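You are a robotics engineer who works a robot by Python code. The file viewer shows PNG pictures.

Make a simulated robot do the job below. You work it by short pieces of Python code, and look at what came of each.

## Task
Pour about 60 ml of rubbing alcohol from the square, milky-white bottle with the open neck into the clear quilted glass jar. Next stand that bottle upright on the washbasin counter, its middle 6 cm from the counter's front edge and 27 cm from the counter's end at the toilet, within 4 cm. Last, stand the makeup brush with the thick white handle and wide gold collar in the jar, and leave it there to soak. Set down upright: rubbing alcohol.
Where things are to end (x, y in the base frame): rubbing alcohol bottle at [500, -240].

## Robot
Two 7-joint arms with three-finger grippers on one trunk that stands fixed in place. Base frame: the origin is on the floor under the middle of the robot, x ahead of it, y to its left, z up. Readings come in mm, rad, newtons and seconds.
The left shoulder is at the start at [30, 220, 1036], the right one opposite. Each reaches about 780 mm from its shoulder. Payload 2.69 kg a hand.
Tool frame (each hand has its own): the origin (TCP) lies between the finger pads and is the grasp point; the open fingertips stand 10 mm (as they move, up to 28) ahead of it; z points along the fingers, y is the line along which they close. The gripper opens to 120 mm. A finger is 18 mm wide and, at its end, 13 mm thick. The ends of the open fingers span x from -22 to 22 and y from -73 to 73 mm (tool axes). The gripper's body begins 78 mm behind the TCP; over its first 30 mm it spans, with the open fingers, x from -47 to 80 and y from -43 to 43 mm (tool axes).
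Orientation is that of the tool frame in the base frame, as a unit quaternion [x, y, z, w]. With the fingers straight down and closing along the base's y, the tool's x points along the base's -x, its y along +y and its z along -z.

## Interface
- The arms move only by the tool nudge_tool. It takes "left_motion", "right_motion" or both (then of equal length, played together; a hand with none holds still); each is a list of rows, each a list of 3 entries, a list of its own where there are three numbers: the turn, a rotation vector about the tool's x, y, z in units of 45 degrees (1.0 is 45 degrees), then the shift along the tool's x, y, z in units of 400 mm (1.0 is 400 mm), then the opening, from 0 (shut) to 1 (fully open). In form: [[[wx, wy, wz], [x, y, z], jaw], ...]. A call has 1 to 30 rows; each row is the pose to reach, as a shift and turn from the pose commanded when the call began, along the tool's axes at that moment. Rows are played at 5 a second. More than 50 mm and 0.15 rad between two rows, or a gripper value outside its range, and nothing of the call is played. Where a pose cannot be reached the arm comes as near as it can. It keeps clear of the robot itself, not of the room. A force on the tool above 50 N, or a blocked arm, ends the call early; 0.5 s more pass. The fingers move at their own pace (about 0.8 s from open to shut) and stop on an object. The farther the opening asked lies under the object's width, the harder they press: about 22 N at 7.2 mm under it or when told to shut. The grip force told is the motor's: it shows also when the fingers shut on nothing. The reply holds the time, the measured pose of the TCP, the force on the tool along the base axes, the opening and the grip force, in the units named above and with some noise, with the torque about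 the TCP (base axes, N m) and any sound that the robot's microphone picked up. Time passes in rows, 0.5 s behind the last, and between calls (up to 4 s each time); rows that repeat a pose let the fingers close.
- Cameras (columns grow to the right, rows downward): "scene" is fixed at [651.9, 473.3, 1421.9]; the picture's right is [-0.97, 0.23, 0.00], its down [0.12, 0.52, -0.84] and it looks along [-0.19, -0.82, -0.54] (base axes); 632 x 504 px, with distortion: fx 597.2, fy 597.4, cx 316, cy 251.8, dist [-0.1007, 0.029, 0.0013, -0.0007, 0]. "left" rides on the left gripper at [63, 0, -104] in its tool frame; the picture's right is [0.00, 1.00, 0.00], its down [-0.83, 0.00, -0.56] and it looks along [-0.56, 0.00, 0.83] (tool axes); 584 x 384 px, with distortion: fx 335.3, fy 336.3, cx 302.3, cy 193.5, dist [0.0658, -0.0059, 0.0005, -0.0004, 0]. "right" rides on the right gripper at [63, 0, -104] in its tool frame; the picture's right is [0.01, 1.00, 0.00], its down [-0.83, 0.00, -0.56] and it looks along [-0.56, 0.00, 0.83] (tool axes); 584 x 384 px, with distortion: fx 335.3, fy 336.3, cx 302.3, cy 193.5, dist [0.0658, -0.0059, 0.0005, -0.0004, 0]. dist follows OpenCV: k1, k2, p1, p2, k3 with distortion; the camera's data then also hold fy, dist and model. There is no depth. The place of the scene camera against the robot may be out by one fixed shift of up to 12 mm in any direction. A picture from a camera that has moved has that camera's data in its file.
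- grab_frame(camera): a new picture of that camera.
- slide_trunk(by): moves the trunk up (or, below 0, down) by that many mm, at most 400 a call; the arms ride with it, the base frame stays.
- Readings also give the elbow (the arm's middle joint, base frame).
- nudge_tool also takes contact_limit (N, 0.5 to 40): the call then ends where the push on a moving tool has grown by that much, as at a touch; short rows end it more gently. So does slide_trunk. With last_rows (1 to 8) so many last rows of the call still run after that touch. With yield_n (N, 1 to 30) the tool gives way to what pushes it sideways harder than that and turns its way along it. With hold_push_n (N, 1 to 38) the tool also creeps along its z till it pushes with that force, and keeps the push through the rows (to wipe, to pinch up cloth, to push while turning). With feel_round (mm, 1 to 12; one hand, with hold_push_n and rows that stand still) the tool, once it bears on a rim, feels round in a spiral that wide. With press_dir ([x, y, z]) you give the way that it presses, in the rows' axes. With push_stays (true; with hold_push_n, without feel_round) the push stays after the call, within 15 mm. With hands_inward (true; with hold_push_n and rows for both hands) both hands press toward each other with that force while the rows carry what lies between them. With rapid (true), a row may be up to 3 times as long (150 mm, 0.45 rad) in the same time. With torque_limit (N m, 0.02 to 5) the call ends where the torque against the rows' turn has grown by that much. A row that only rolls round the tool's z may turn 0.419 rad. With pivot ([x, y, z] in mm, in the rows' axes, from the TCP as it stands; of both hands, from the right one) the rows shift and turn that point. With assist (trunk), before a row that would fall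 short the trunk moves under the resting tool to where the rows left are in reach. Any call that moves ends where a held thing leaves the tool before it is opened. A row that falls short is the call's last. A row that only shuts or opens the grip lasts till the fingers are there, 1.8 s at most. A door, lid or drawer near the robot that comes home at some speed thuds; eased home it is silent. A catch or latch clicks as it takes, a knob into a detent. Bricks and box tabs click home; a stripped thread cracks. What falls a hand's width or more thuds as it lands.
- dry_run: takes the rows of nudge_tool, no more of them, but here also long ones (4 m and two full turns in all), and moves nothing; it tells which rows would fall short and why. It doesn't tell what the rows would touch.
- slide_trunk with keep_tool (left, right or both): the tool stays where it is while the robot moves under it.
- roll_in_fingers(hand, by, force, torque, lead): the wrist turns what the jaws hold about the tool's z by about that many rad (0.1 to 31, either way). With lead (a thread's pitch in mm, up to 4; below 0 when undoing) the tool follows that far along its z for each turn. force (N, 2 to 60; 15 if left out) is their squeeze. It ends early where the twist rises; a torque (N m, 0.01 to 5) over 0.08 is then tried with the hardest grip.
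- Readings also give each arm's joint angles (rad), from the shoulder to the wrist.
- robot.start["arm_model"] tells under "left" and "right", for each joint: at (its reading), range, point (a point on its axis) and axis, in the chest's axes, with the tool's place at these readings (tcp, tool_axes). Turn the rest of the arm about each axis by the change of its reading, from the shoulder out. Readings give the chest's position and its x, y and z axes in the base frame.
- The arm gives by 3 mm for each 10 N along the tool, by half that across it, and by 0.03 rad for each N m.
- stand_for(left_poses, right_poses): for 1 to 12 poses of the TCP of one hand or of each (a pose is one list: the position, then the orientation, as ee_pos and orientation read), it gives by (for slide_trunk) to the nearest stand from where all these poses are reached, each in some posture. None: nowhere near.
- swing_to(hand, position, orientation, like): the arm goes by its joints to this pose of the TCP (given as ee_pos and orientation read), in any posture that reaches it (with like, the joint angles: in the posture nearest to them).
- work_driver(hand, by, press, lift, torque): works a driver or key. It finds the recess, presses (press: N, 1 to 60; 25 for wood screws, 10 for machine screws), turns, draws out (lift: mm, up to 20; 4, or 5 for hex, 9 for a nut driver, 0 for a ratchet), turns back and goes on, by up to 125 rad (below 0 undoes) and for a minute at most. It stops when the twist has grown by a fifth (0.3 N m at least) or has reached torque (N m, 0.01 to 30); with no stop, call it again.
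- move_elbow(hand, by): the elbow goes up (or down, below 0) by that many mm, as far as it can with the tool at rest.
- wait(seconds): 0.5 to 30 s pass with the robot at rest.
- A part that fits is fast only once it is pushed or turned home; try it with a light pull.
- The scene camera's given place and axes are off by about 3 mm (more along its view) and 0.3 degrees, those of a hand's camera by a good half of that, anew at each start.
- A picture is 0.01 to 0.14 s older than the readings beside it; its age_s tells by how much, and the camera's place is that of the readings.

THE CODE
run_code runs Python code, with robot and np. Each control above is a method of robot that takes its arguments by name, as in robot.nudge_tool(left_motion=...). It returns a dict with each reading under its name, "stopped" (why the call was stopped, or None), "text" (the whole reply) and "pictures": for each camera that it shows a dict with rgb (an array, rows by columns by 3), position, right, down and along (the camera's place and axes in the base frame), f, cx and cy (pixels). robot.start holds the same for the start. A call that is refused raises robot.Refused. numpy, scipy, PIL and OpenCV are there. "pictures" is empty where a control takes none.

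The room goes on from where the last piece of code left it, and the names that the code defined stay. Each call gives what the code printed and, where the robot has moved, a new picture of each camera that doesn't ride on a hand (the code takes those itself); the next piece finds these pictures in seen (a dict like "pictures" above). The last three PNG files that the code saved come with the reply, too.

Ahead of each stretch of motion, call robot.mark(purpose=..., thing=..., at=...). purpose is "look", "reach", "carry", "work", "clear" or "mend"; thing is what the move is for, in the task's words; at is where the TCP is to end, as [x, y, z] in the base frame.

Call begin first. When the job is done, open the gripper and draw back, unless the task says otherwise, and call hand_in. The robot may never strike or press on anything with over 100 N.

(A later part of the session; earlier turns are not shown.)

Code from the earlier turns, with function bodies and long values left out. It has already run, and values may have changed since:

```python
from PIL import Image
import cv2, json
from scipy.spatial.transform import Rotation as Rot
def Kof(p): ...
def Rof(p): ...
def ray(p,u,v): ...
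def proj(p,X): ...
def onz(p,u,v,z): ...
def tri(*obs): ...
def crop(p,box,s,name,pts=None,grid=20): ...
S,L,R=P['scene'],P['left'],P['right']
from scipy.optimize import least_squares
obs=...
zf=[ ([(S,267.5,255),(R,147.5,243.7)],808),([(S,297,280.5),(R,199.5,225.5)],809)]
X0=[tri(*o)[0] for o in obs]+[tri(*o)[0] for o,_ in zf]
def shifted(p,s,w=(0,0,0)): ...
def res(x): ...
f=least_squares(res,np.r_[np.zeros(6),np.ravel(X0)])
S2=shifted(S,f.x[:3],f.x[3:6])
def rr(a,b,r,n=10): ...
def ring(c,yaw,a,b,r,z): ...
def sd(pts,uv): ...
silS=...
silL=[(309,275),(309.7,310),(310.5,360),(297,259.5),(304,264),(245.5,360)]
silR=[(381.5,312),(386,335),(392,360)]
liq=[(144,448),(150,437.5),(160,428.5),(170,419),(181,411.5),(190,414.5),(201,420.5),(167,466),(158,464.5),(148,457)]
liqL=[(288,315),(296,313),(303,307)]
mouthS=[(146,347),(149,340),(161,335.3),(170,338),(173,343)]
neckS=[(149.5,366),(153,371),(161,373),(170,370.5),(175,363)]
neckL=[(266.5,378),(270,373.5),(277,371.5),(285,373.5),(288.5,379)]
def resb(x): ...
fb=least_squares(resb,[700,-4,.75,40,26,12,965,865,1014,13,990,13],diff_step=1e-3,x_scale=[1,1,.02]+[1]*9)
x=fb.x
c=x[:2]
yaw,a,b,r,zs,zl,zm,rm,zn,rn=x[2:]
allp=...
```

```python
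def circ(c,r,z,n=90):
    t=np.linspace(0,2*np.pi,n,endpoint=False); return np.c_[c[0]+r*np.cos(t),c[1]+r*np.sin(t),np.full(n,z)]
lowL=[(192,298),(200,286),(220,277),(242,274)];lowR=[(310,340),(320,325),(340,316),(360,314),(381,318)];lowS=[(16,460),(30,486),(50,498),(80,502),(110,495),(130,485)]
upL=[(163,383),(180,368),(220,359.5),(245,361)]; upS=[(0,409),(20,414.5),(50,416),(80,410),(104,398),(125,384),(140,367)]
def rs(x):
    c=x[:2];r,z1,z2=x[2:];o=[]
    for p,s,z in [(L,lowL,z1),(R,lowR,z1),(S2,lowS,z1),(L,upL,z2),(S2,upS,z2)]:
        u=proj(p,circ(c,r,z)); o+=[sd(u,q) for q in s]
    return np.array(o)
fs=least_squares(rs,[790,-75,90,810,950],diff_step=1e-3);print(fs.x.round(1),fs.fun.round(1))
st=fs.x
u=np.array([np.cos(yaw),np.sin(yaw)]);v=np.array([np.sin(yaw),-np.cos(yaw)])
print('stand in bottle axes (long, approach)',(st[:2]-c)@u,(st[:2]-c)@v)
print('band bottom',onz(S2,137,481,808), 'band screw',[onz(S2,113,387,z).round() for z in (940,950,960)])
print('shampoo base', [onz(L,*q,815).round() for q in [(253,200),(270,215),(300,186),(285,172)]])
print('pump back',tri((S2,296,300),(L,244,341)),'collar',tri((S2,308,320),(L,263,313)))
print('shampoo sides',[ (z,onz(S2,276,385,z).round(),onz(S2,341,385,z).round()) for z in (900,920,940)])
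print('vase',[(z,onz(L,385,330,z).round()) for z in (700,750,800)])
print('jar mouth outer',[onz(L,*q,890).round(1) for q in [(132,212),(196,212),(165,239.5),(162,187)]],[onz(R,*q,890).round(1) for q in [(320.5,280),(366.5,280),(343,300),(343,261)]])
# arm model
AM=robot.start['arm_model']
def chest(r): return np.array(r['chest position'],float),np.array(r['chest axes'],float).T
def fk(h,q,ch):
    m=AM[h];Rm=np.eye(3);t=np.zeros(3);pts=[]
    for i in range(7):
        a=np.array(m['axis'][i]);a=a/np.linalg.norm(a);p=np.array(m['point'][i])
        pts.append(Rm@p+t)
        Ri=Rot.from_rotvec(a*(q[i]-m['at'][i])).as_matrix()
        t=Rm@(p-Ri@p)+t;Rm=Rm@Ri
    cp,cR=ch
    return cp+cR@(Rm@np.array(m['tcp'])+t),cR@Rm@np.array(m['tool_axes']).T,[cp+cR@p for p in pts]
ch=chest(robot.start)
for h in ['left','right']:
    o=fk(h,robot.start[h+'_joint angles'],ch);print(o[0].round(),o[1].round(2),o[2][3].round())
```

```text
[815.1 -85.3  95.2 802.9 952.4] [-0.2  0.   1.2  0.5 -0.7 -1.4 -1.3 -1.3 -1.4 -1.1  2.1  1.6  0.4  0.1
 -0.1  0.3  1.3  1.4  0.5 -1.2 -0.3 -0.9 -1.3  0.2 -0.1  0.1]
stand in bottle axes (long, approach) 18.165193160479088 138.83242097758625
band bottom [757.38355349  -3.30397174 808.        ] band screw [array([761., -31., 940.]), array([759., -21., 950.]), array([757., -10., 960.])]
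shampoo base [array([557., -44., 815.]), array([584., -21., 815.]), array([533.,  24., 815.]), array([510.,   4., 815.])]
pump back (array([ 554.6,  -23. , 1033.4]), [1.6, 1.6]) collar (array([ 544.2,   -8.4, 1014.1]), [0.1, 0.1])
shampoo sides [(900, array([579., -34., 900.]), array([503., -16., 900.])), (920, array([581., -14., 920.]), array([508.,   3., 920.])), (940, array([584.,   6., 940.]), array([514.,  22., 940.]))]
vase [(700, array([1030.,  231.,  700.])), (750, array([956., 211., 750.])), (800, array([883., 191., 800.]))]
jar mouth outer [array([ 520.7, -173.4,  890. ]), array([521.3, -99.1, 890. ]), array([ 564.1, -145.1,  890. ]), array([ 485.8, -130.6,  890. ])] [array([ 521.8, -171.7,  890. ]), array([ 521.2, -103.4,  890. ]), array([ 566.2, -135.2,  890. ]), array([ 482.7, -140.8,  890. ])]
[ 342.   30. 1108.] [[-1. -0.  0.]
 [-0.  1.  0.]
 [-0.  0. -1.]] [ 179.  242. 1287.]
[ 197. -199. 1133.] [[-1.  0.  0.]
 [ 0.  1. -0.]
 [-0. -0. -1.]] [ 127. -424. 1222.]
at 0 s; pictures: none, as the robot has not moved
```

```python
def frame(z,x):
    z=np.array(z,float);z/=np.linalg.norm(z);x=np.array(x,float);x-=z*(x@z);x/=np.linalg.norm(x)
    return np.c_[x,np.cross(z,x),z]
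def hz(deg,pitch=0):
    a=np.radians(deg);p=np.radians(pitch);return np.array([np.cos(a)*np.cos(p),np.sin(a)*np.cos(p),-np.sin(p)])
def ik(h,p,Rm,q0,ch,w=2.0):
    rg=np.array(AM[h]['range']);q0=np.clip(q0,rg[:,0]+1e-3,rg[:,1]-1e-3)
    def f(q):
        a,b,_=fk(h,q,ch); return np.r_[a-p,300*Rot.from_matrix(Rm.T@b).as_rotvec(),w*(q-q0)]
    s=least_squares(f,q0,bounds=(rg[:,0],rg[:,1]),max_nfev=60); return s.x,np.linalg.norm(s.fun[:6])
from scipy.interpolate import CubicSpline,PchipInterpolator
from scipy.spatial.transform import RotationSpline,Slerp
def rows_from(p0,R0,poses,jaws):
    return [[(Rot.from_matrix(R0.T@Rm).as_rotvec()/(np.pi/4)).tolist(),(R0.T@(np.array(p)-p0)/400).tolist(),float(j)] for (p,Rm),j in zip(poses,jaws)]
def pose(r,h): return np.array(r[h+'_ee_pos'],float),Rot.from_quat(r[h+'_orientation']).as_matrix()
def path(keys,n,ease=True):
    # keys: list of (p,R); smooth path, n rows, even in normalised speed
    ps=np.array([k[0] for k in keys],float);rs=Rot.from_matrix([k[1] for k in keys])
    d=[max(np.linalg.norm(ps[i+1]-ps[i])/50,(rs[i].inv()*rs[i+1]).magnitude()/0.15,1e-3) for i in range(len(keys)-1)]
    t=np.r_[0,np.cumsum(d)]
    cp=PchipInterpolator(t,ps) if len(keys)<3 else CubicSpline(t,ps,bc_type='natural')
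    cr=Slerp(t,rs) if len(keys)<3 else RotationSpline(t,rs)
    tt=np.linspace(0,t[-1],600);pp=cp(tt);rr_=cr(tt)
    ds=np.maximum(np.linalg.norm(np.diff(pp,axis=0),axis=1)/50,(rr_[:-1].inv()*rr_[1:]).magnitude()/0.15);s=np.r_[0,np.cumsum(ds)]
    k=np.arange(n)+.5
    vel=np.minimum(1,np.minimum(k,n-k)/ease_rows(ease)) if ease else np.ones(n)
    ss=np.cumsum(vel)/vel.sum()*s[-1];ti=np.clip(np.interp(ss,s,tt),0,t[-1])
    return [(cp(x),cr(x).as_matrix()) for x in ti]
def ease_rows(e): return 2.0 if e is True else float(e)
def steps(p0,R0,poses):
    a=[(p0,R0)]+list(poses)
    return round(max(np.linalg.norm(a[i+1][0]-a[i][0]) for i in range(len(poses))),1),round(max(Rot.from_matrix(a[i][1].T@a[i+1][1]).magnitude() for i in range(len(poses))),3)
CMD={h:pose(robot.start,h) for h in ['left','right']}
Z=np.array([0,0,1.]);A=hz(-43);U=hz(47)
G=np.array([701,-4,905.]);J=np.array([523.6,-137.5,900])
for name,xs in [('camdown',-1),('camup',1)]:
    Rg=frame(A,xs*Z);Rp=Rot.from_rotvec(A*np.radians(-92)).as_matrix()@Rg
    print(name,'top after roll',(Rp@Rg.T@Z).round(2))
    seq=[CMD['left'],(G-A*200+Z*40,Rg),(G,Rg),(G-A*190+Z*30,Rg),(np.array([410,0,940.]),Rg),(np.array([440,-190,940.]),Rg),(J-U*118+Z*35,Rp),(np.array([500,-240,905.]),Rg)]
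    q=np.array(robot.start['left_joint angles'])
    for i in range(len(seq)-1):
        worst=0
        for p,Rm in path(seq[i:i+2],10,ease=False):
            q,e=ik('left',p,Rm,q,ch);worst=max(worst,e)
        print(i,q.round(2),round(worst,1),fk('left',q,ch)[2][3].round())
```

```text
camdown top after roll [ 0.68  0.73 -0.03]
0 [ 1.28  1.01  2.02  1.86 -2.86 -0.04  0.98] 0.1 [184. 453. 948.]
1 [ 1.53  0.27  1.79  0.87 -2.86  0.2   0.95] 0.0 [303. 271. 946.]
2 [ 1.26  0.96  2.03  1.82 -2.85 -0.03  0.94] 0.0 [190. 445. 939.]
3 [ 0.55  0.42  2.56  2.43 -2.86 -0.76  0.29] 0.0 [120. 325. 779.]
4 [ 0.46 -0.4   2.57  1.88 -2.86 -0.69 -0.46] 29.2 [ 94.  92. 782.]
5 [ 0.53 -0.4   2.52  1.75 -2.86 -0.6   1.19] 39.2 [110.  92. 787.]
6 [ 0.72 -0.4   2.54  1.44 -2.86 -0.43 -0.32] 37.8 [157.  92. 806.]
camup top after roll [ 0.68  0.73 -0.03]
0 [1.29 1.01 2.01 1.86 0.21 0.04 1.05] 0.0 [184. 453. 949.]
1 [ 1.52  0.26  1.83  0.87  0.17 -0.2   1.03] 0.0 [302. 270. 943.]
2 [1.27 0.97 2.02 1.82 0.19 0.03 1.04] 0.0 [190. 445. 940.]
3 [ 0.94  0.74  2.13  2.43 -0.12  0.72  1.  ] 0.0 [179. 398. 859.]
4 [ 1.08  0.04  1.96  1.9  -0.29  0.86  0.93] 0.0 [242. 207. 835.]
5 [ 0.58 -0.4   2.38  1.76 -0.15  0.66  1.64] 0.0 [121.  89. 791.]
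6 [ 1.12 -0.13  1.98  1.45 -0.4   0.6   1.04] 0.0 [245. 158. 849.]
at 0 s; pictures: none, as the robot has not moved
```

```python
def boxpts(lo,hi,s=8):
    g=[np.linspace(l,h,max(2,int((h-l)/s)+1)) for l,h in zip(lo,hi)]
    return np.array(np.meshgrid(*g)).reshape(3,-1).T
def handpts(w):
    o=w/2;tip=28-18*(w/120)**2
    pts=[boxpts([-22,o,-35],[22,o+16,tip]),boxpts([-10,-o-16,-35],[10,-o,tip]),boxpts([-47,-45,-150],[80,45,-78],12),boxpts([60,-25,-135],[100,25,-85],12),boxpts([-45,-45,-260],[45,45,-150],15)]
    for t in np.linspace(0,1,6):
        y=(o+8)*(1-t)+25*t;z=-35-43*t
        pts+=[boxpts([-22,y-10,z],[22,y+10,z+1]),boxpts([-10,-y-10,z],[10,-y+10,z+1])]
    return np.vstack(pts)
def dcyl(Pn,c,r,z0,z1):
    a=np.linalg.norm(Pn[:,:2]-c,axis=1)-r;b=np.maximum(z0-Pn[:,2],Pn[:,2]-z1)
    return (np.hypot(np.maximum(a,0),np.maximum(b,0))+np.minimum(np.maximum(a,b),0)).min()
def dbox(Pn,c,Rm,h):
    q=np.abs((Pn-c)@Rm)-h; return (np.linalg.norm(np.maximum(q,0),axis=1)+np.minimum(q.max(1),0)).min()
Rz=lambda d:Rot.from_euler('z',d,degrees=True).as_matrix()
OBS=dict(shampoo=lambda p:min(dbox(p,np.array([544,-9,895]),Rz(-43),np.array([46,27,95])),dbox(p,np.array([541,0,1018]),Rz(-61),np.array([32,17,28]))),
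 jar=lambda p:dcyl(p,J[:2],36,801,901),stand=lambda p:dcyl(p,st[:2],98,801,1200),ball=lambda p:dcyl(p,[620,-30],30,801,858),
 counter=lambda p:dbox(p,np.array([720,-400,400]),np.eye(3),np.array([281,431,401])))
botpts=np.vstack([boxpts([-121,-37.5,-25.5],[48,37.5,25.5]),boxpts([48,-15,-15],[92,15,15])])
def clear(poses,jaws,extra=None,obs=None):
    obs=obs or OBS;out={k:(1e9,0) for k in obs}
    for i,((p,Rm),j) in enumerate(zip(poses,jaws)):
        H=handpts(j*120); H=H if extra is None else np.vstack([H,extra]); W=H@Rm.T+p
        for k,f in obs.items(): out[k]=min(out[k],(round(float(f(W)),1),i))
    return out
G=np.array([701,-4,922.]);Rg=frame(A,Z)
p0,R0=CMD['left']
Rmid=Slerp([0,1],Rot.from_matrix([R0,Rg]))(0.62).as_matrix()
PRE=G-A*125+Z*6
k1=[(p0,R0),(np.array([480,150,1010.]),Rmid),(PRE,Rg)]
ps1=path(k1,21);j1=np.linspace(1,104/120,21)
print(steps(p0,R0,ps1),clear(ps1,j1))
ps2=path([(PRE,Rg),(G,Rg)],6);print(clear(ps2,[104/120]*6))
print(robot.dry_run(left_motion=rows_from(p0,R0,ps1,j1))['text'])
def pourpose(th,yawd=-55,back=7,zl=921):
    a=hz(yawd);u=hz(yawd+90);R_=Rot.from_rotvec(-a*np.radians(th)).as_matrix()@frame(a,Z)
    lip=np.array([J[0],J[1],zl])-u*back
    return lip-R_@np.array([92,-13.8,0]),R_
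print(pourpose(90))
seq=[ps1[5],ps1[10],ps1[15],(PRE,Rg),(G,Rg),(G-A*180+Z*25,Rg),(np.array([440,80,950.]),Rg),(np.array([410,-60,950.]),frame(hz(-55),Z)),(pourpose(90)[0]+Z*10,pourpose(30)[1]),pourpose(80),pourpose(95),(pourpose(90)[0]+Z*15,pourpose(10)[1]),(np.array([500,-240,922.]),frame(hz(-30),Z))]
print(robot.dry_run(left_motion=rows_from(p0,R0,seq,[.8]*len(seq)))['text'])
```

```text
(np.float64(25.8), 0.138) {'shampoo': (8.8, 18), 'jar': (131.0, 20), 'stand': (153.7, 20), 'ball': (62.0, 20), 'counter': (105.0, 20)}
{'shampoo': (13.7, 0), 'jar': (112.7, 4), 'stand': (30.9, 5), 'ball': (23.9, 5), 'counter': (74.0, 5)}
every row is in reach
(array([ 442.50394762, -194.2840672 ,  934.8       ]), array([[ 8.19152044e-01, -1.80305289e-16,  5.73576436e-01],
       [ 5.73576436e-01, -5.41067258e-17, -8.19152044e-01],
       [ 2.22044605e-16,  1.00000000e+00,  1.81485062e-16]]))
left hand would fall short: row 10, 11, 12, 13 (row 10: the arm would meet the robot's body; short by 3.0 mm and 0.681 rad; another posture of the arm reaches the last pose; with assist the robot looks for a place from which the rows are in reach)
at 0 s; pictures: scene
```

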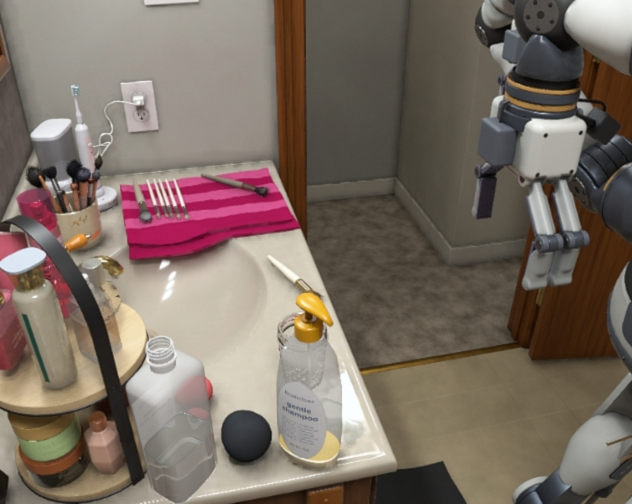

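```python
def gframe(yawd,pitch=0): return frame(hz(yawd,pitch),Z)
def pourpose(th,yawd=-55,back=7,zl=921,pitch=0):
    a=hz(yawd);u=hz(yawd+90);Rr=Rot.from_rotvec(-a*np.radians(th)).as_matrix()
    lip=np.array([J[0],J[1],zl])-u*back
    return lip-Rr@(Z*92+u*13.8),Rr@gframe(yawd,pitch)
for pitch in [0,15]:
  for yd in [-35,-45,-55,-62,-70]:
    Rg_=gframe(-43,pitch);pp=pourpose(90,yd)[0]
    seq=[ps1[5],ps1[10],ps1[15],(PRE,Rg_),(G,Rg_),(G-A*180+Z*25,Rg_),(np.array([450,80,950.]),Rg_),(np.array([420,-60,950.]),gframe(yd,pitch)),(pp+Z*10,pourpose(15,yd,pitch=pitch)[1])]+[(pp,pourpose(t,yd,pitch=pitch)[1]) for t in (30,45,60,70,80,90,100)]+[(pp+Z*15,pourpose(10,yd,pitch=pitch)[1]),(np.array([500,-240,922.]),gframe(-35,pitch))]
    print(pitch,yd,robot.dry_run(left_motion=rows_from(p0,R0,seq,[.8]*len(seq)))['text'][:170])
```

```text
0 -35 left hand would fall short: row 11, 17 (row 11: joint 2 at its end (1 is at the shoulder); short by 0.0 mm and 3.787 rad; another posture of the arm reaches the last pose
0 -45 left hand would fall short: row 11, 17 (row 11: the arm would meet the robot's body; short by 0.0 mm and 3.787 rad; another posture of the arm reaches the last pose; with
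0 -55 left hand would fall short: row 12, 17 (row 12: the arm would meet the robot's body; short by 1.0 mm and 3.875 rad; another posture of the arm reaches the last pose; with
0 -62 left hand would fall short: row 13, 17 (row 13: the arm would meet the robot's body; short by 0.0 mm and 4.206 rad; another posture of the arm reaches the last pose; with
0 -70 left hand would fall short: row 13, 17 (row 13: joint 2 at its end (1 is at the shoulder); short by 3.0 mm and 4.154 rad; another posture of the arm reaches the last pose
15 -35 left hand would fall short: row 11, 17 (row 11: the arm would meet the robot's body; short by 0.0 mm and 4.084 rad; another posture of the arm reaches the last pose; with
15 -45 left hand would fall short: row 12, 17 (row 12: the arm would meet the robot's body; short by 0.0 mm and 4.102 rad; another posture of the arm reaches the last pose; with
15 -55 left hand would fall short: row 13, 17 (row 13: the arm would meet the robot's body; short by 0.0 mm and 4.468 rad; another posture of the arm reaches the last pose; with
15 -62 left hand would fall short: row 14, 17 (row 14: joint 2 at its end (1 is at the shoulder); short by 2.0 mm and 4.695 rad; another posture of the arm reaches the last pose
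15 -70 left hand would fall short: row 15, 17 (row 15: the arm is stretched; short by 1.0 mm and 4.974 rad; another posture of the arm reaches the last pose; with assist the rob
at 0 s; pictures: scene
```

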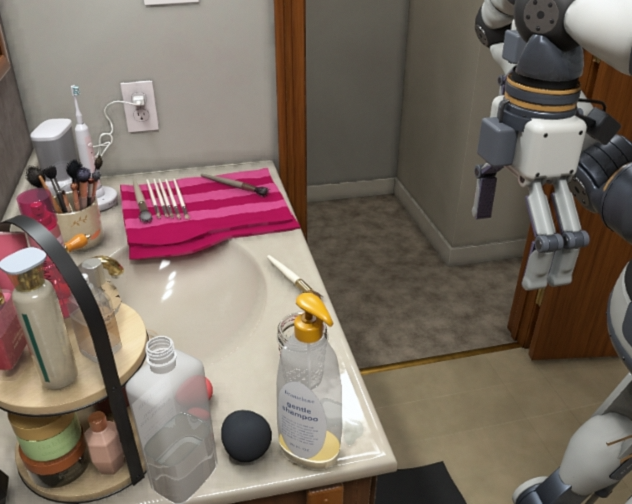

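```python
def rows_from(p0,R0,poses,jaws):
    out=[];prev=np.zeros(3)
    for (p,Rm),j in zip(poses,jaws):
        w=Rot.from_matrix(R0.T@Rm).as_rotvec();n=np.linalg.norm(w)
        if n>1e-6:
            w2=w*(1-2*np.pi/n)
            if np.linalg.norm(w2-prev)<np.linalg.norm(w-prev): w=w2
        prev=w
        out.append([(w/(np.pi/4)).tolist(),(R0.T@(np.array(p)-p0)/400).tolist(),float(j)])
    return out
for pitch in [0]:
  for yd in [-35,-45,-55,-62]:
    Rg_=gframe(-43,pitch);pp=pourpose(90,yd)[0]
    seq=[ps1[5],ps1[10],ps1[15],(PRE,Rg_),(G,Rg_),(G-A*180+Z*25,Rg_),(np.array([450,80,950.]),Rg_),(np.array([420,-60,950.]),gframe(yd,pitch)),(pp+Z*10,pourpose(15,yd,pitch=pitch)[1])]+[(pp,pourpose(t,yd,pitch=pitch)[1]) for t in (30,45,60,70,80,90,100)]+[(pp+Z*15,pourpose(10,yd,pitch=pitch)[1]),(np.array([500,-240,922.]),gframe(-35,pitch))]
    print(pitch,yd,robot.dry_run(left_motion=rows_from(p0,R0,seq,[.8]*len(seq)))['text'][:270])
```

```text
0 -35 every row is in reach
0 -45 every row is in reach
0 -55 every row is in reach
0 -62 every row is in reach
at 0 s; pictures: scene
```

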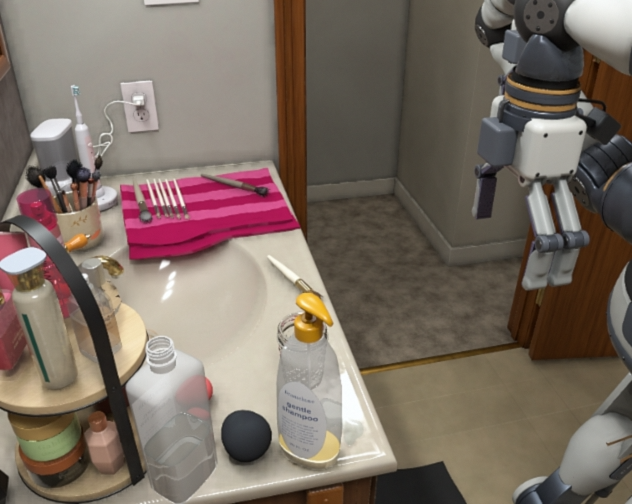

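```python
PRE=G-A*140+U*14+Z*4
k1=[(p0,R0),(np.array([480,160,1010.]),Rmid),(PRE,Rg)]
ps1=path(k1,21);j1=np.linspace(1,104/120,21)
print(steps(p0,R0,ps1),clear(ps1,j1))
JAW={'left':1.,'right':1.}
LOG=[]
def show(r,hs=('left','right')):
    print('t',r['time'],'stopped',r['stopped'])
    for h in hs:
        p,Rm=pose(r,h);print(h,p,'err',(p-CMD[h][0]).round(1),np.degrees(Rot.from_matrix(Rm@CMD[h][1].T).as_rotvec()).round(2),'F',r[h+'_ft_force'],'T',r[h+'_ft_torque'],'w',r[h+'_gripper_width'],r[h+'_grasp_force'],'q',r[h+'_joint angles'],'elb',r[h+'_elbow'])
def go(left=None,right=None,**kw):
    args={}
    for h,m in [('left',left),('right',right)]:
        if m is not None:
            ps,js=m
            if np.isscalar(js): js=[js]*len(ps)
            args[h+'_motion']=rows_from(*CMD[h],ps,js)
    r=robot.nudge_tool(**args,**kw);LOG.append(r)
    for h,m in [('left',left),('right',right)]:
        if m is not None:
            CMD[h]=pose(r,h) if r['stopped'] else m[0][-1]
            JAW[h]=m[1] if np.isscalar(m[1]) else m[1][-1]
    return r
def snap(c,name=None,s=2):
    p=robot.grab_frame(camera=c)['pictures'][c]
    if c=='scene': p=shifted(p,f.x[:3],f.x[3:6])
    if name:
        im=Image.fromarray(p['rgb']);im.resize((im.width*s,im.height*s),Image.LANCZOS).save(name)
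    return p
if min(v[0] for v in clear(ps1,j1).values())>15:
    robot.mark(purpose='reach',thing='rubbing alcohol bottle',at=G.tolist())
    r=go(left=(ps1,j1));print(r['text']);show(r,['left'])
    L1=snap('left','l.png')
```

```text
(np.float64(25.0), 0.138) {'shampoo': (21.8, 18), 'jar': (150.1, 20), 'stand': (170.7, 20), 'ball': (72.8, 20), 'counter': (103.6, 20)}
time: 4.9
left_ee_pos: [607.1, 104.1, 927.6]
left_orientation: [0.659, -0.259, 0.657, 0.259]
left_ft_force: [1.2, 0.8, 0.2]
left_ft_torque: [0.0, -0.01, 0.01]
left_gripper_width: 104.4
left_grasp_force: 0.1
left_joint angles: [1.388, 0.815, 1.913, 1.606, 0.333, -0.019, 0.911]
left_elbow: [229.2, 413.8, 942.3]
right_ee_pos: [197.7, -200.5, 1132.6]
right_orientation: [0.001, 1.0, 0.0, 0.0]
right_ft_force: [-0.7, -0.4, 0.0]
right_ft_torque: [-0.02, -0.01, -0.01]
right_gripper_width: 119.8
right_grasp_force: 0.0
right_joint angles: [2.962, 0.871, 1.571, 1.962, -0.536, -1.991, 1.333]
right_elbow: [129.1, -423.3, 1221.2]
left joints allow a turn about the tool's z of: [5.585, -3.142]
trunk travel left (down, up): [-400.0, 38.0]
chest position: [11.0, 0.3, 1042.1]
chest axes: [[0.9538, 0.0, -0.3003], [0.0, 1.0, 0.0], [0.3003, 0.0, 0.9538]]
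t 4.9 stopped None
left [607.1 104.1 927.6] err [-1.1  2.4  1.6] [0.06 0.15 0.03] F [1.2, 0.8, 0.2] T [0.0, -0.01, 0.01] w 104.4 0.1 q [1.388, 0.815, 1.913, 1.606, 0.333, -0.019, 0.911] elb [229.2, 413.8, 942.3]
at 5 s; pictures: scene, l.png
```

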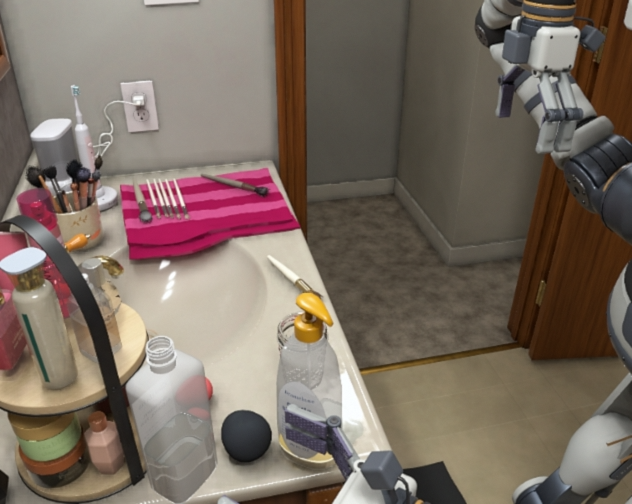

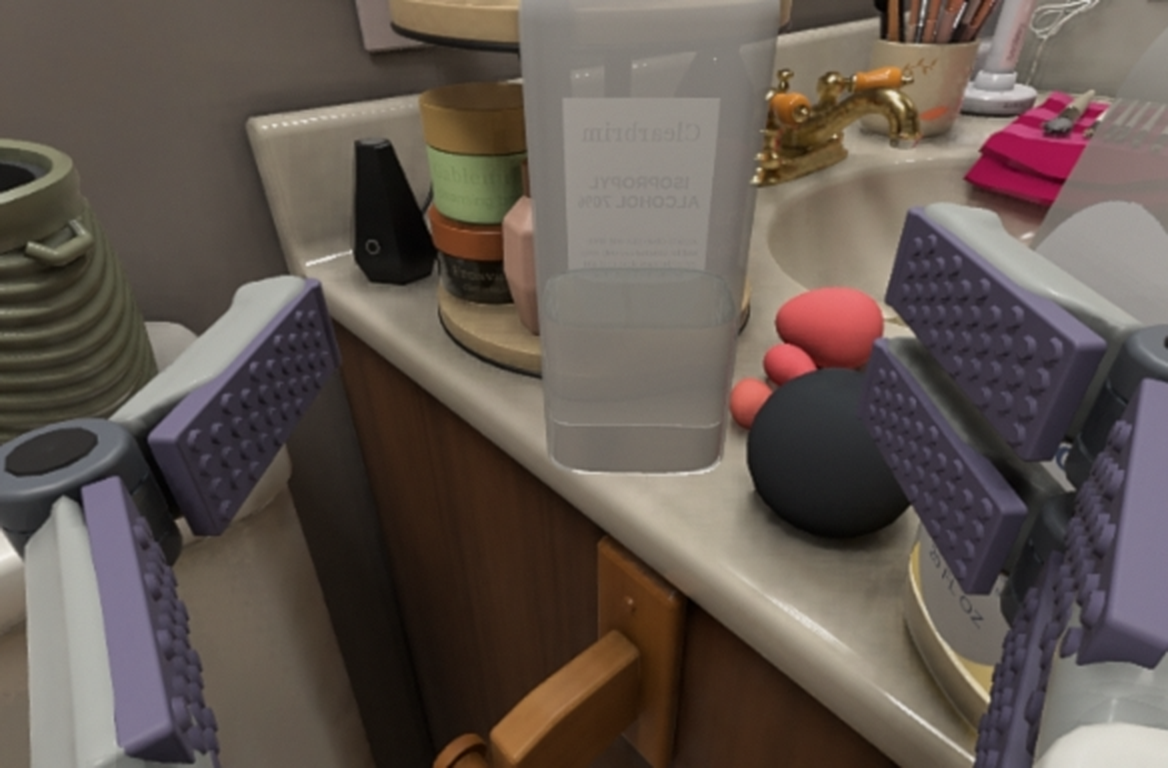

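```python
def avg(c,n=6):
    ps=[snap(c) for _ in range(n)];p=dict(ps[-1])
    p['rgb']=np.mean([q['rgb'] for q in ps],0).round().astype(np.uint8)
    for k in ['position','right','down','along']: p[k]=np.mean([q[k] for q in ps],0)
    return p
def stretch(p,box,lo=1,hi=99):
    q=dict(p);a=p['rgb'].astype(float);s=a[box[1]:box[3],box[0]:box[2]];l,h=np.percentile(s,lo),np.percentile(s,hi)
    q['rgb']=np.clip((a-l)/(h-l)*255,0,255).astype(np.uint8);return q
L1=avg('left')
box=(250,0,400,250)
crop(L1,box,5,'a.png',pts=proj(L1,allp),grid=10)
crop(stretch(L1,(275,20,362,235)),(255,110,385,245),8,'b.png',grid=10)
print(L1['position'])
```

```text
[530.7 175.4 990.3]
at 5 s; pictures: a.png, b.png
```

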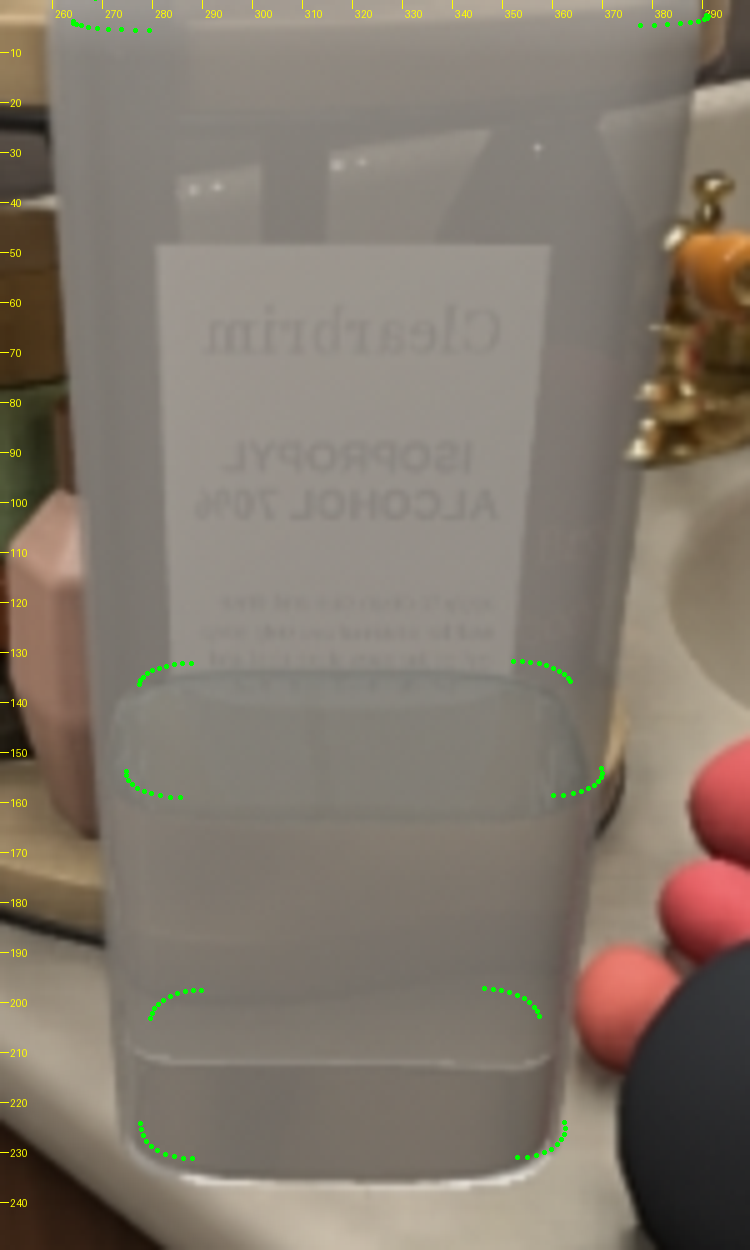

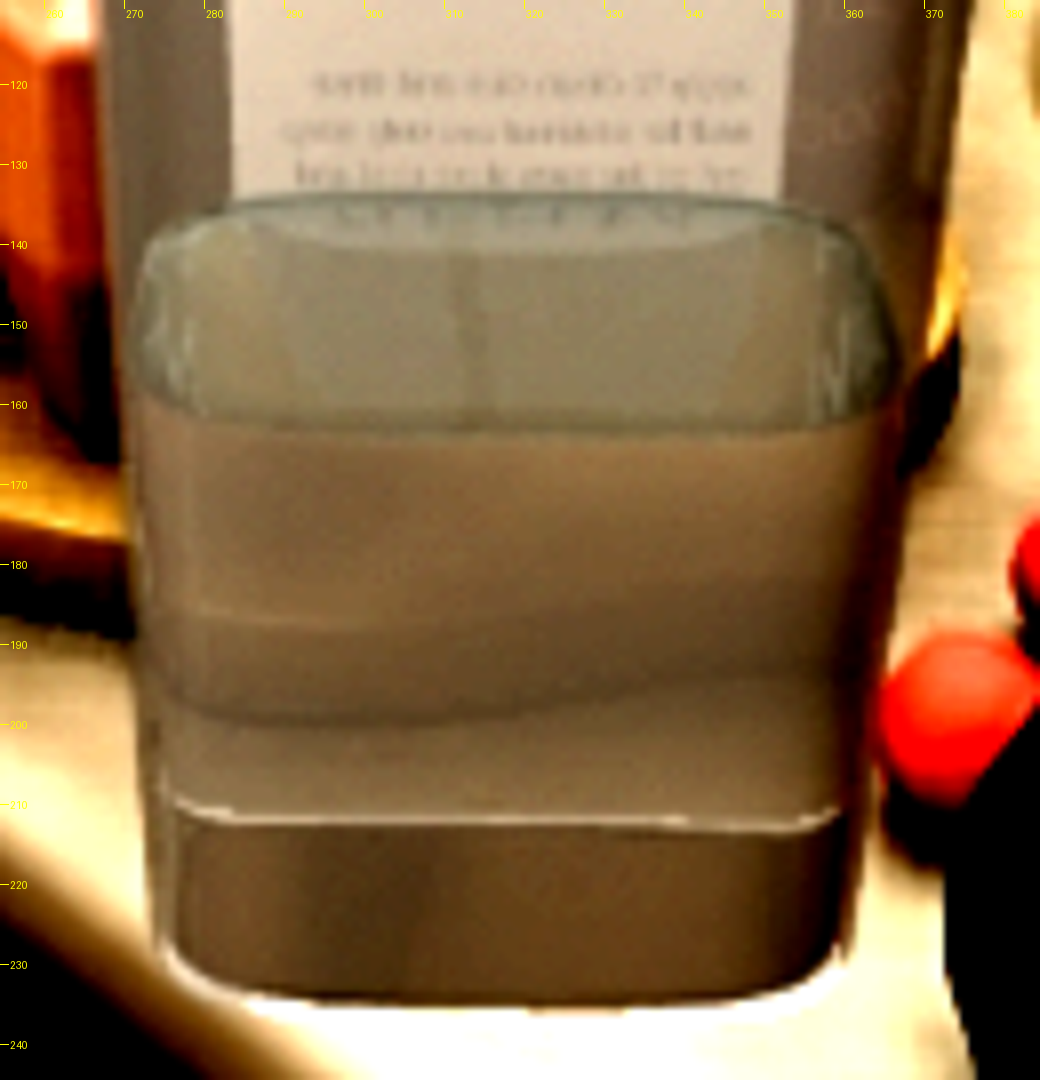

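```python
silL1=[(259.3,10),(260.5,50),(264.5,95),(267.5,130),(270.5,180),(273.3,225),(279,232),(290,234.7),(320,235.5),(345,235),(355,232),(361.3,224),(366.5,175),(371.5,133),(378.5,85),(384,45),(388.8,12)]
liqL1=[(270.5,152),(273,141),(282,136),(300,133.6),(320,133.2),(345,134.3),(358,138),(364,145),(367,154),(362,161),(350,163.5),(320,163.5),(295,163),(278,161)]
def resb2(x):
    c=x[:2];yaw,a,b,r,zs,zl,zm,rm,zn,rn=x[2:12];z0=x[12]
    S3=shifted(S2,x[13:16]);L3=shifted(L,x[16:19])
    body=np.r_[ring(c,yaw,a,b,r,z0+1),ring(c,yaw,a,b,r,zs)]
    out=[]
    for p,s in [(S3,silS),(L3,silL),(L1,silL1)]:
        u=proj(p,body); out+=[sd(u,q) for q in s]
    for p,s in [(S3,liq),(L3,liqL),(L1,liqL1)]:
        u=proj(p,ring(c,yaw,a-x[19],b-x[19],r-x[19],zl)); out+=[sd(u,q) for q in s]
    u=proj(S3,ring(c,0,rm,rm,rm,zm)); out+=[sd(u,q) for q in mouthS]
    for p,s in [(S3,neckS),(L3,neckL)]:
        u=proj(p,ring(c,0,rn,rn,rn,zn)); out+=[sd(u,q) for q in s]
    out+=[(zs-970)/2,(z0-801)/1.5]+list(x[13:19]/1.5)
    return np.array(out)
fb2=least_squares(resb2,np.r_[fb.x,801,np.zeros(6)+.1,1],diff_step=None,x_scale=[1,1,.02]+[1]*17,jac=lambda x:np.array([(resb2(x+e)-resb2(x-e))/(2*e.sum()) for e in np.diag([.2,.2,.004]+[.2]*17)]).T)
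np.set_printoptions(suppress=True,linewidth=200)
print(fb2.x.round(2),np.degrees(fb2.x[2]));print(fb2.fun.round(1))
x=fb2.x;a_,b_,r_=x[3]-x[19],x[4]-x[19],x[5]-x[19];area=4*a_*b_-(4-np.pi)*r_**2;print(area,area*(x[7]-x[12]-1.5)/1000)
```

```text
[ 701.2    -0.84    0.81   38.75   27.53   15.64  970.15  869.59 1012.43   13.79  986.28   13.57  801.37    0.1     3.67   -1.28   -0.84    2.17   -1.86    1.49] 46.14691028439383
[-0.3  0.3  0.3 -0.4 -0.   1.1  1.1  0.9  1.5  1.3  1.1  1.3 -0.3 -0.6 -0.3 -0.5 -0.5 -0.5 -0.3  0.7  0.4 -0.9  0.7 -0.9 -0.   0.5  0.  -0.5 -0.8 -0.9 -1.4 -0.8  0.1 -0.2  0.7  1.  -0.  -0.5 -1.2
  0.8 -0.7 -0.2 -0.1 -0.4  1.5  1.8  0.3 -2.1 -0.6  0.  -0.2  0.8 -0.9 -0.6  0.6 -0.6 -1.   0.   1.   0.1 -0.1  0.5 -0.  -0.1  0.4  0.7  1.1  0.3 -0.4 -0.3 -0.9  0.4  0.1 -0.4 -0.7  0.2 -0.5  0.3
  0.1  0.4  0.1  0.1  0.2  0.1  2.4 -0.9 -0.6  1.4 -1.2]
3709.990378204064 247.51467813406182
at 5 s; pictures: none, as the robot has not moved
```

```python
A=hz(-43.7);U=hz(46.3);Rg=frame(A,Z)
G=np.array([701.2,-1.5,921.])
ps=path([CMD['left'],(G-A*65+U*2,Rg),(G,Rg)],7)
print(steps(*CMD['left'],ps),clear(ps,[104/120]*7))
r=go(left=(ps,[104/120]*5+[100/120,96/120]),contact_limit=None) if False else go(left=(ps,[104/120]*5+[100/120,96/120]))
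show(r,['left'])
if not r['stopped'] and np.linalg.norm(r['left_ft_force'])<5:
    r=go(left=([(G,Rg)],[66/120]));show(r,['left'])
L2=snap('left','l.png')
```

```text
(np.float64(27.9), 0.005) {'shampoo': (16.9, 4), 'jar': (115.0, 6), 'stand': (32.3, 6), 'ball': (25.8, 6), 'counter': (72.9, 5)}
t 6.8 stopped None
left [698.5  -0.9 919.9] err [-2.7  0.6 -1.1] [-0.14 -0.12  0.29] F [-0.2, 0.4, -0.3] T [0.01, -0.01, 0.05] w 96.5 0.1 q [1.578, 0.305, 1.744, 0.923, 0.347, -0.187, 0.941] elb [304.1, 280.2, 955.8]
t 7.8 stopped None
left [698.5  -1.  920. ] err [-2.7  0.5 -1. ] [-0.06 -0.15  0.22] F [-0.3, -0.4, 0.3] T [0.01, 0.0, 0.0] w 74.6 17.8 q [1.578, 0.305, 1.745, 0.925, 0.347, -0.185, 0.939] elb [304.1, 280.2, 955.8]
at 8 s; pictures: scene, l.png
```

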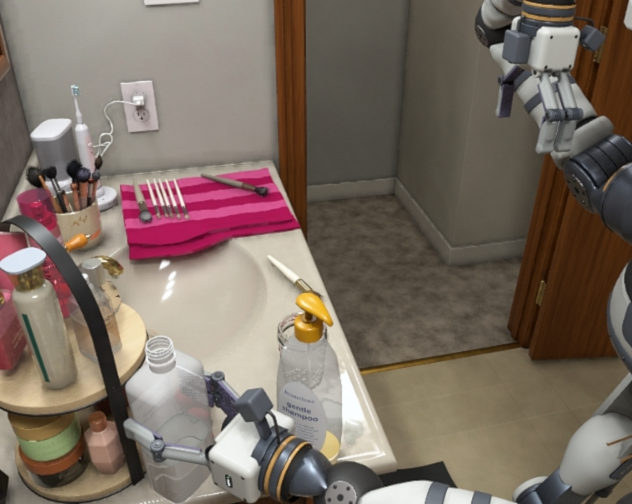

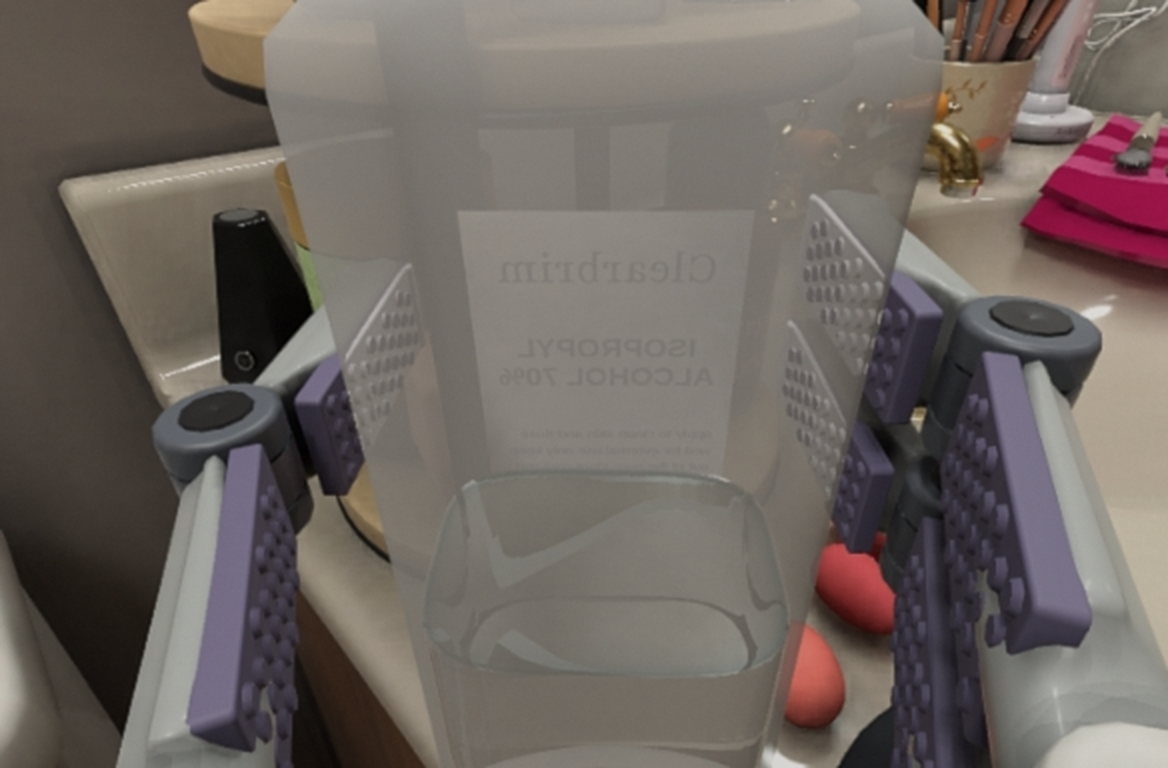

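```python
L2=avg('left',8); LP2=pose(robot.grab_frame(camera='left'),'left') if 'left_ee_pos' in robot.grab_frame(camera='left') else pose(r,'left')
GM=pose(r,'left')
def tiltframe(yawd,t):
    h=hz(yawd);t=np.radians(t);return frame(h*np.sin(t)-Z*np.cos(t),-h)
HOV=(np.array([508,-412,900.]),tiltframe(100,30))
pr,Rr=CMD['right']
Rm_=Slerp([0,1],Rot.from_matrix([Rr,HOV[1]]))(0.5).as_matrix()
psr=path([(pr,Rr),(np.array([370,-330,1050.]),Rm_),HOV],17)
print(steps(pr,Rr,psr),clear(psr,[1]*17))
seq=psr[::2]+[(np.array([510,-428,835.]),tiltframe(112.6,0)),(np.array([480,-400,1000.]),tiltframe(112.6,0)),(np.array([480,-200,1100.]),frame(hz(0,10),Z)),(np.array([503,-137,1060.]),frame(hz(0,10),Z)),(np.array([503,-137,935.]),frame(hz(0,10),Z))]
t=robot.dry_run(right_motion=rows_from(pr,Rr,seq,[1]*len(seq)))['text'];print(t)
q=np.array(robot.start['right_joint angles'])
for p,Rm in seq:
    q,e=ik('right',p,Rm,q,ch);print(q.round(2),round(e,1),fk('right',q,ch)[2][3].round())
```

```text
(np.float64(31.7), 0.12) {'shampoo': (307.9, 6), 'jar': (212.6, 13), 'stand': (282.9, 16), 'ball': (329.8, 16), 'counter': (79.3, 16)}
right hand would fall short: row 9, 10 (row 9: the arm is stretched; short by 25.0 mm and 0.105 rad; another posture of the arm reaches the last pose; with assist the robot looks for a place from which the rows are in reach)
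[ 2.94  0.89  1.57  1.96 -0.56 -2.    1.29] 0.0 [ 128. -429. 1216.]
[ 2.84  1.01  1.57  1.94 -0.73 -2.01  0.94] 0.0 [ 132. -451. 1184.]
[ 2.71  1.11  1.57  1.86 -0.89 -1.99  0.51] 0.0 [ 133. -468. 1152.]
[ 2.6   1.16  1.55  1.73 -1.01 -1.94  0.07] 0.0 [ 136. -476. 1130.]
[ 2.48  1.17  1.53  1.56 -1.08 -1.88 -0.36] 0.0 [ 145. -478. 1114.]
[ 2.34  1.13  1.52  1.35 -1.09 -1.82 -0.8 ] 0.0 [ 163. -472. 1103.]
[ 2.2   1.03  1.51  1.05 -1.08 -1.81 -1.25] 0.0 [ 196. -454. 1091.]
[ 2.06  0.75  1.51  0.44 -1.09 -1.9  -1.82] 0.1 [ 258. -398. 1077.]
[ 2.    0.64  1.49  0.2  -1.09 -1.92 -2.08] 17.3 [ 279. -371. 1065.]
[ 2.01  0.86  1.37  0.95 -1.44 -1.54 -1.88] 0.1 [ 240. -422. 1059.]
[ 2.33  0.83  1.42  1.   -1.41 -1.9  -1.79] 0.0 [ 226. -416. 1129.]
[ 2.33  1.04  1.53  2.41 -2.54 -1.39 -1.67] 0.0 [ 184. -457. 1110.]
[ 2.21  0.78  1.46  2.32 -2.71 -1.51 -1.51] 0.0 [ 245. -404. 1109.]
[ 2.65  0.09  0.4   2.32 -2.86 -1.39 -0.36] 0.4 [ 255. -236. 1223.]
at 8 s; pictures: scene
```

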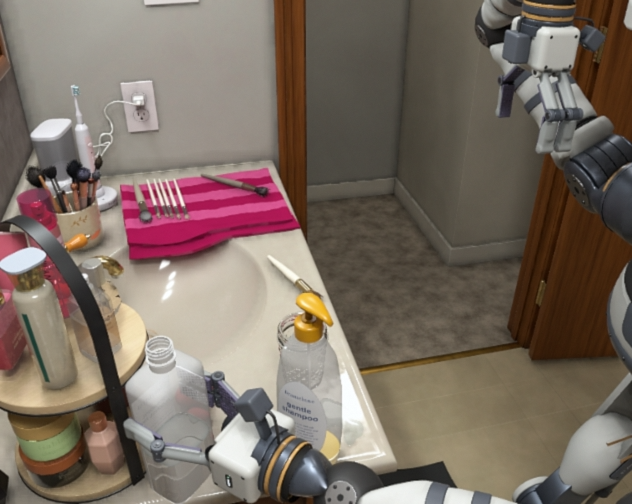

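```python
HOV=(np.array([462,-415,900.]),tiltframe(84,27))
Rm_=Slerp([0,1],Rot.from_matrix([Rr,HOV[1]]))(0.5).as_matrix()
psr=path([(pr,Rr),(np.array([345,-325,1045.]),Rm_),HOV],15)
print(steps(pr,Rr,psr),clear(psr,[1]*15))
seq=psr[::2]+[(np.array([510,-428,835.]),tiltframe(112.6,0)),(np.array([480,-400,1000.]),tiltframe(112.6,0)),(np.array([480,-200,1100.]),frame(hz(0,10),Z)),(np.array([503,-137,1060.]),frame(hz(0,10),Z)),(np.array([503,-137,935.]),frame(hz(0,10),Z))]
t=robot.dry_run(right_motion=rows_from(pr,Rr,seq,[1]*len(seq)))['text'];print(t)
if t.startswith('every'):
    robot.mark(purpose='look',thing='quilted glass jar',at=HOV[0].tolist())
    r=go(right=(psr,1.));show(r)
    R1=avg('right',8);im=Image.fromarray(R1['rgb']);im.resize((1168,768),Image.LANCZOS).save('r.png')
```

```text
(np.float64(33.2), 0.118) {'shampoo': (309.3, 4), 'jar': (224.1, 10), 'stand': (327.9, 14), 'ball': (360.1, 14), 'counter': (85.6, 14)}
every row is in reach
t 11.3 stopped None
left [698.4  -0.6 920. ] err [-2.8  0.9 -1. ] [-0.03 -0.08  0.04] F [-0.6, 0.3, -0.9] T [0.02, -0.02, 0.02] w 74.6 17.6 q [1.58, 0.307, 1.744, 0.927, 0.347, -0.183, 0.941] elb [303.7, 280.5, 957.3]
right [ 462.7 -413.4  898. ] err [ 0.7  1.6 -2. ] [0.04 0.24 0.14] F [-0.7, -0.4, -0.6] T [0.02, 0.02, 0.0] w 119.8 0.1 q [2.096, 1.086, 1.428, 1.014, -1.038, -1.649, -1.499] elb [187.9, -465.1, 1066.3]
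at 11 s; pictures: scene, r.png
```

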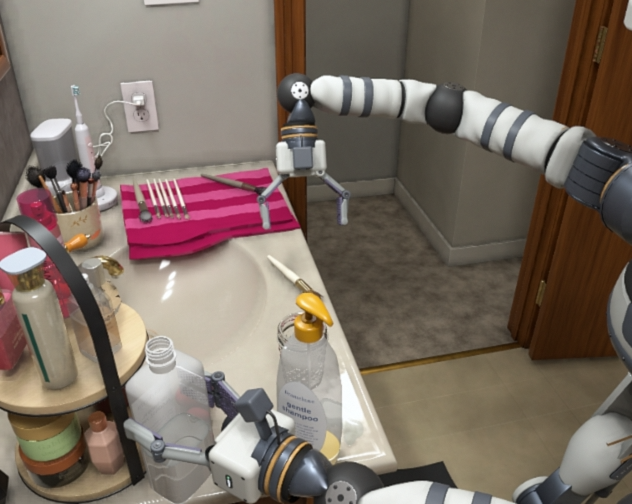

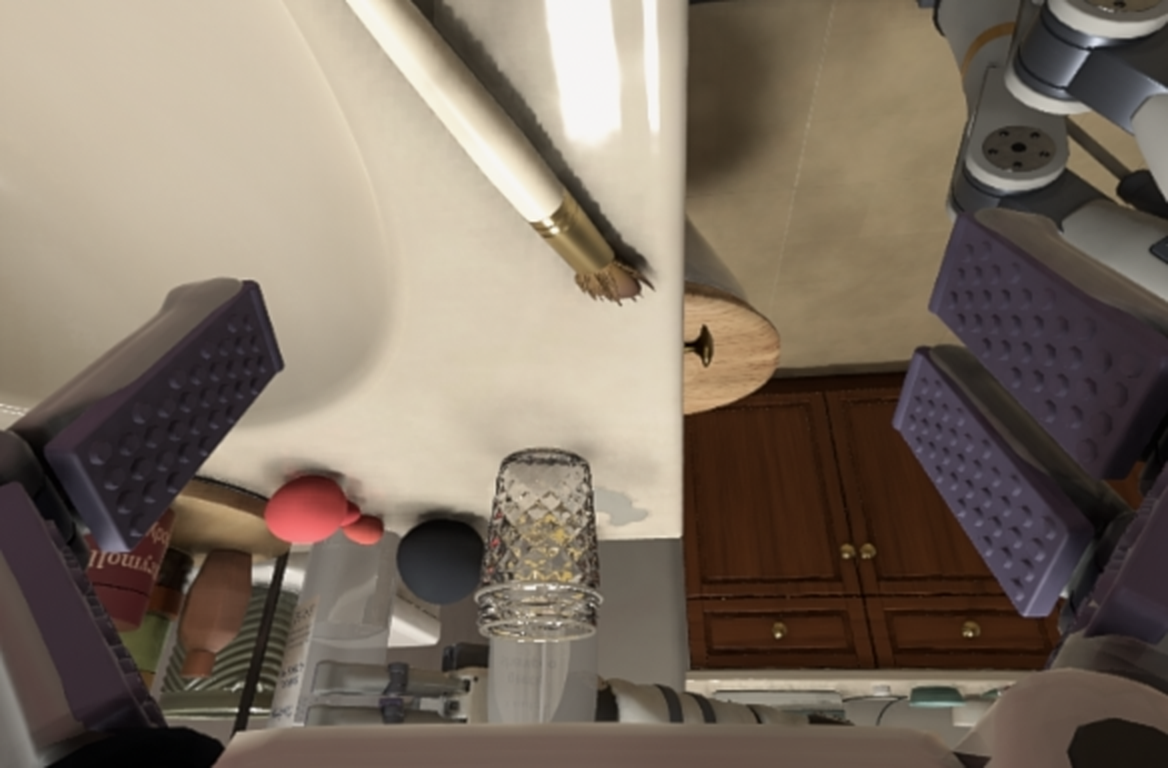

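```python
crop(R1,(225,210,315,335),9,'a.png',grid=10)
crop(L,(120,150,215,250),9,'b.png',grid=10)
crop(R,(305,220,380,310),10,'c.png',grid=10)
print(R1['position'])
```

```text
[ 452.6 -515.5  962. ]
at 11 s; pictures: a.png, b.png, c.png
```

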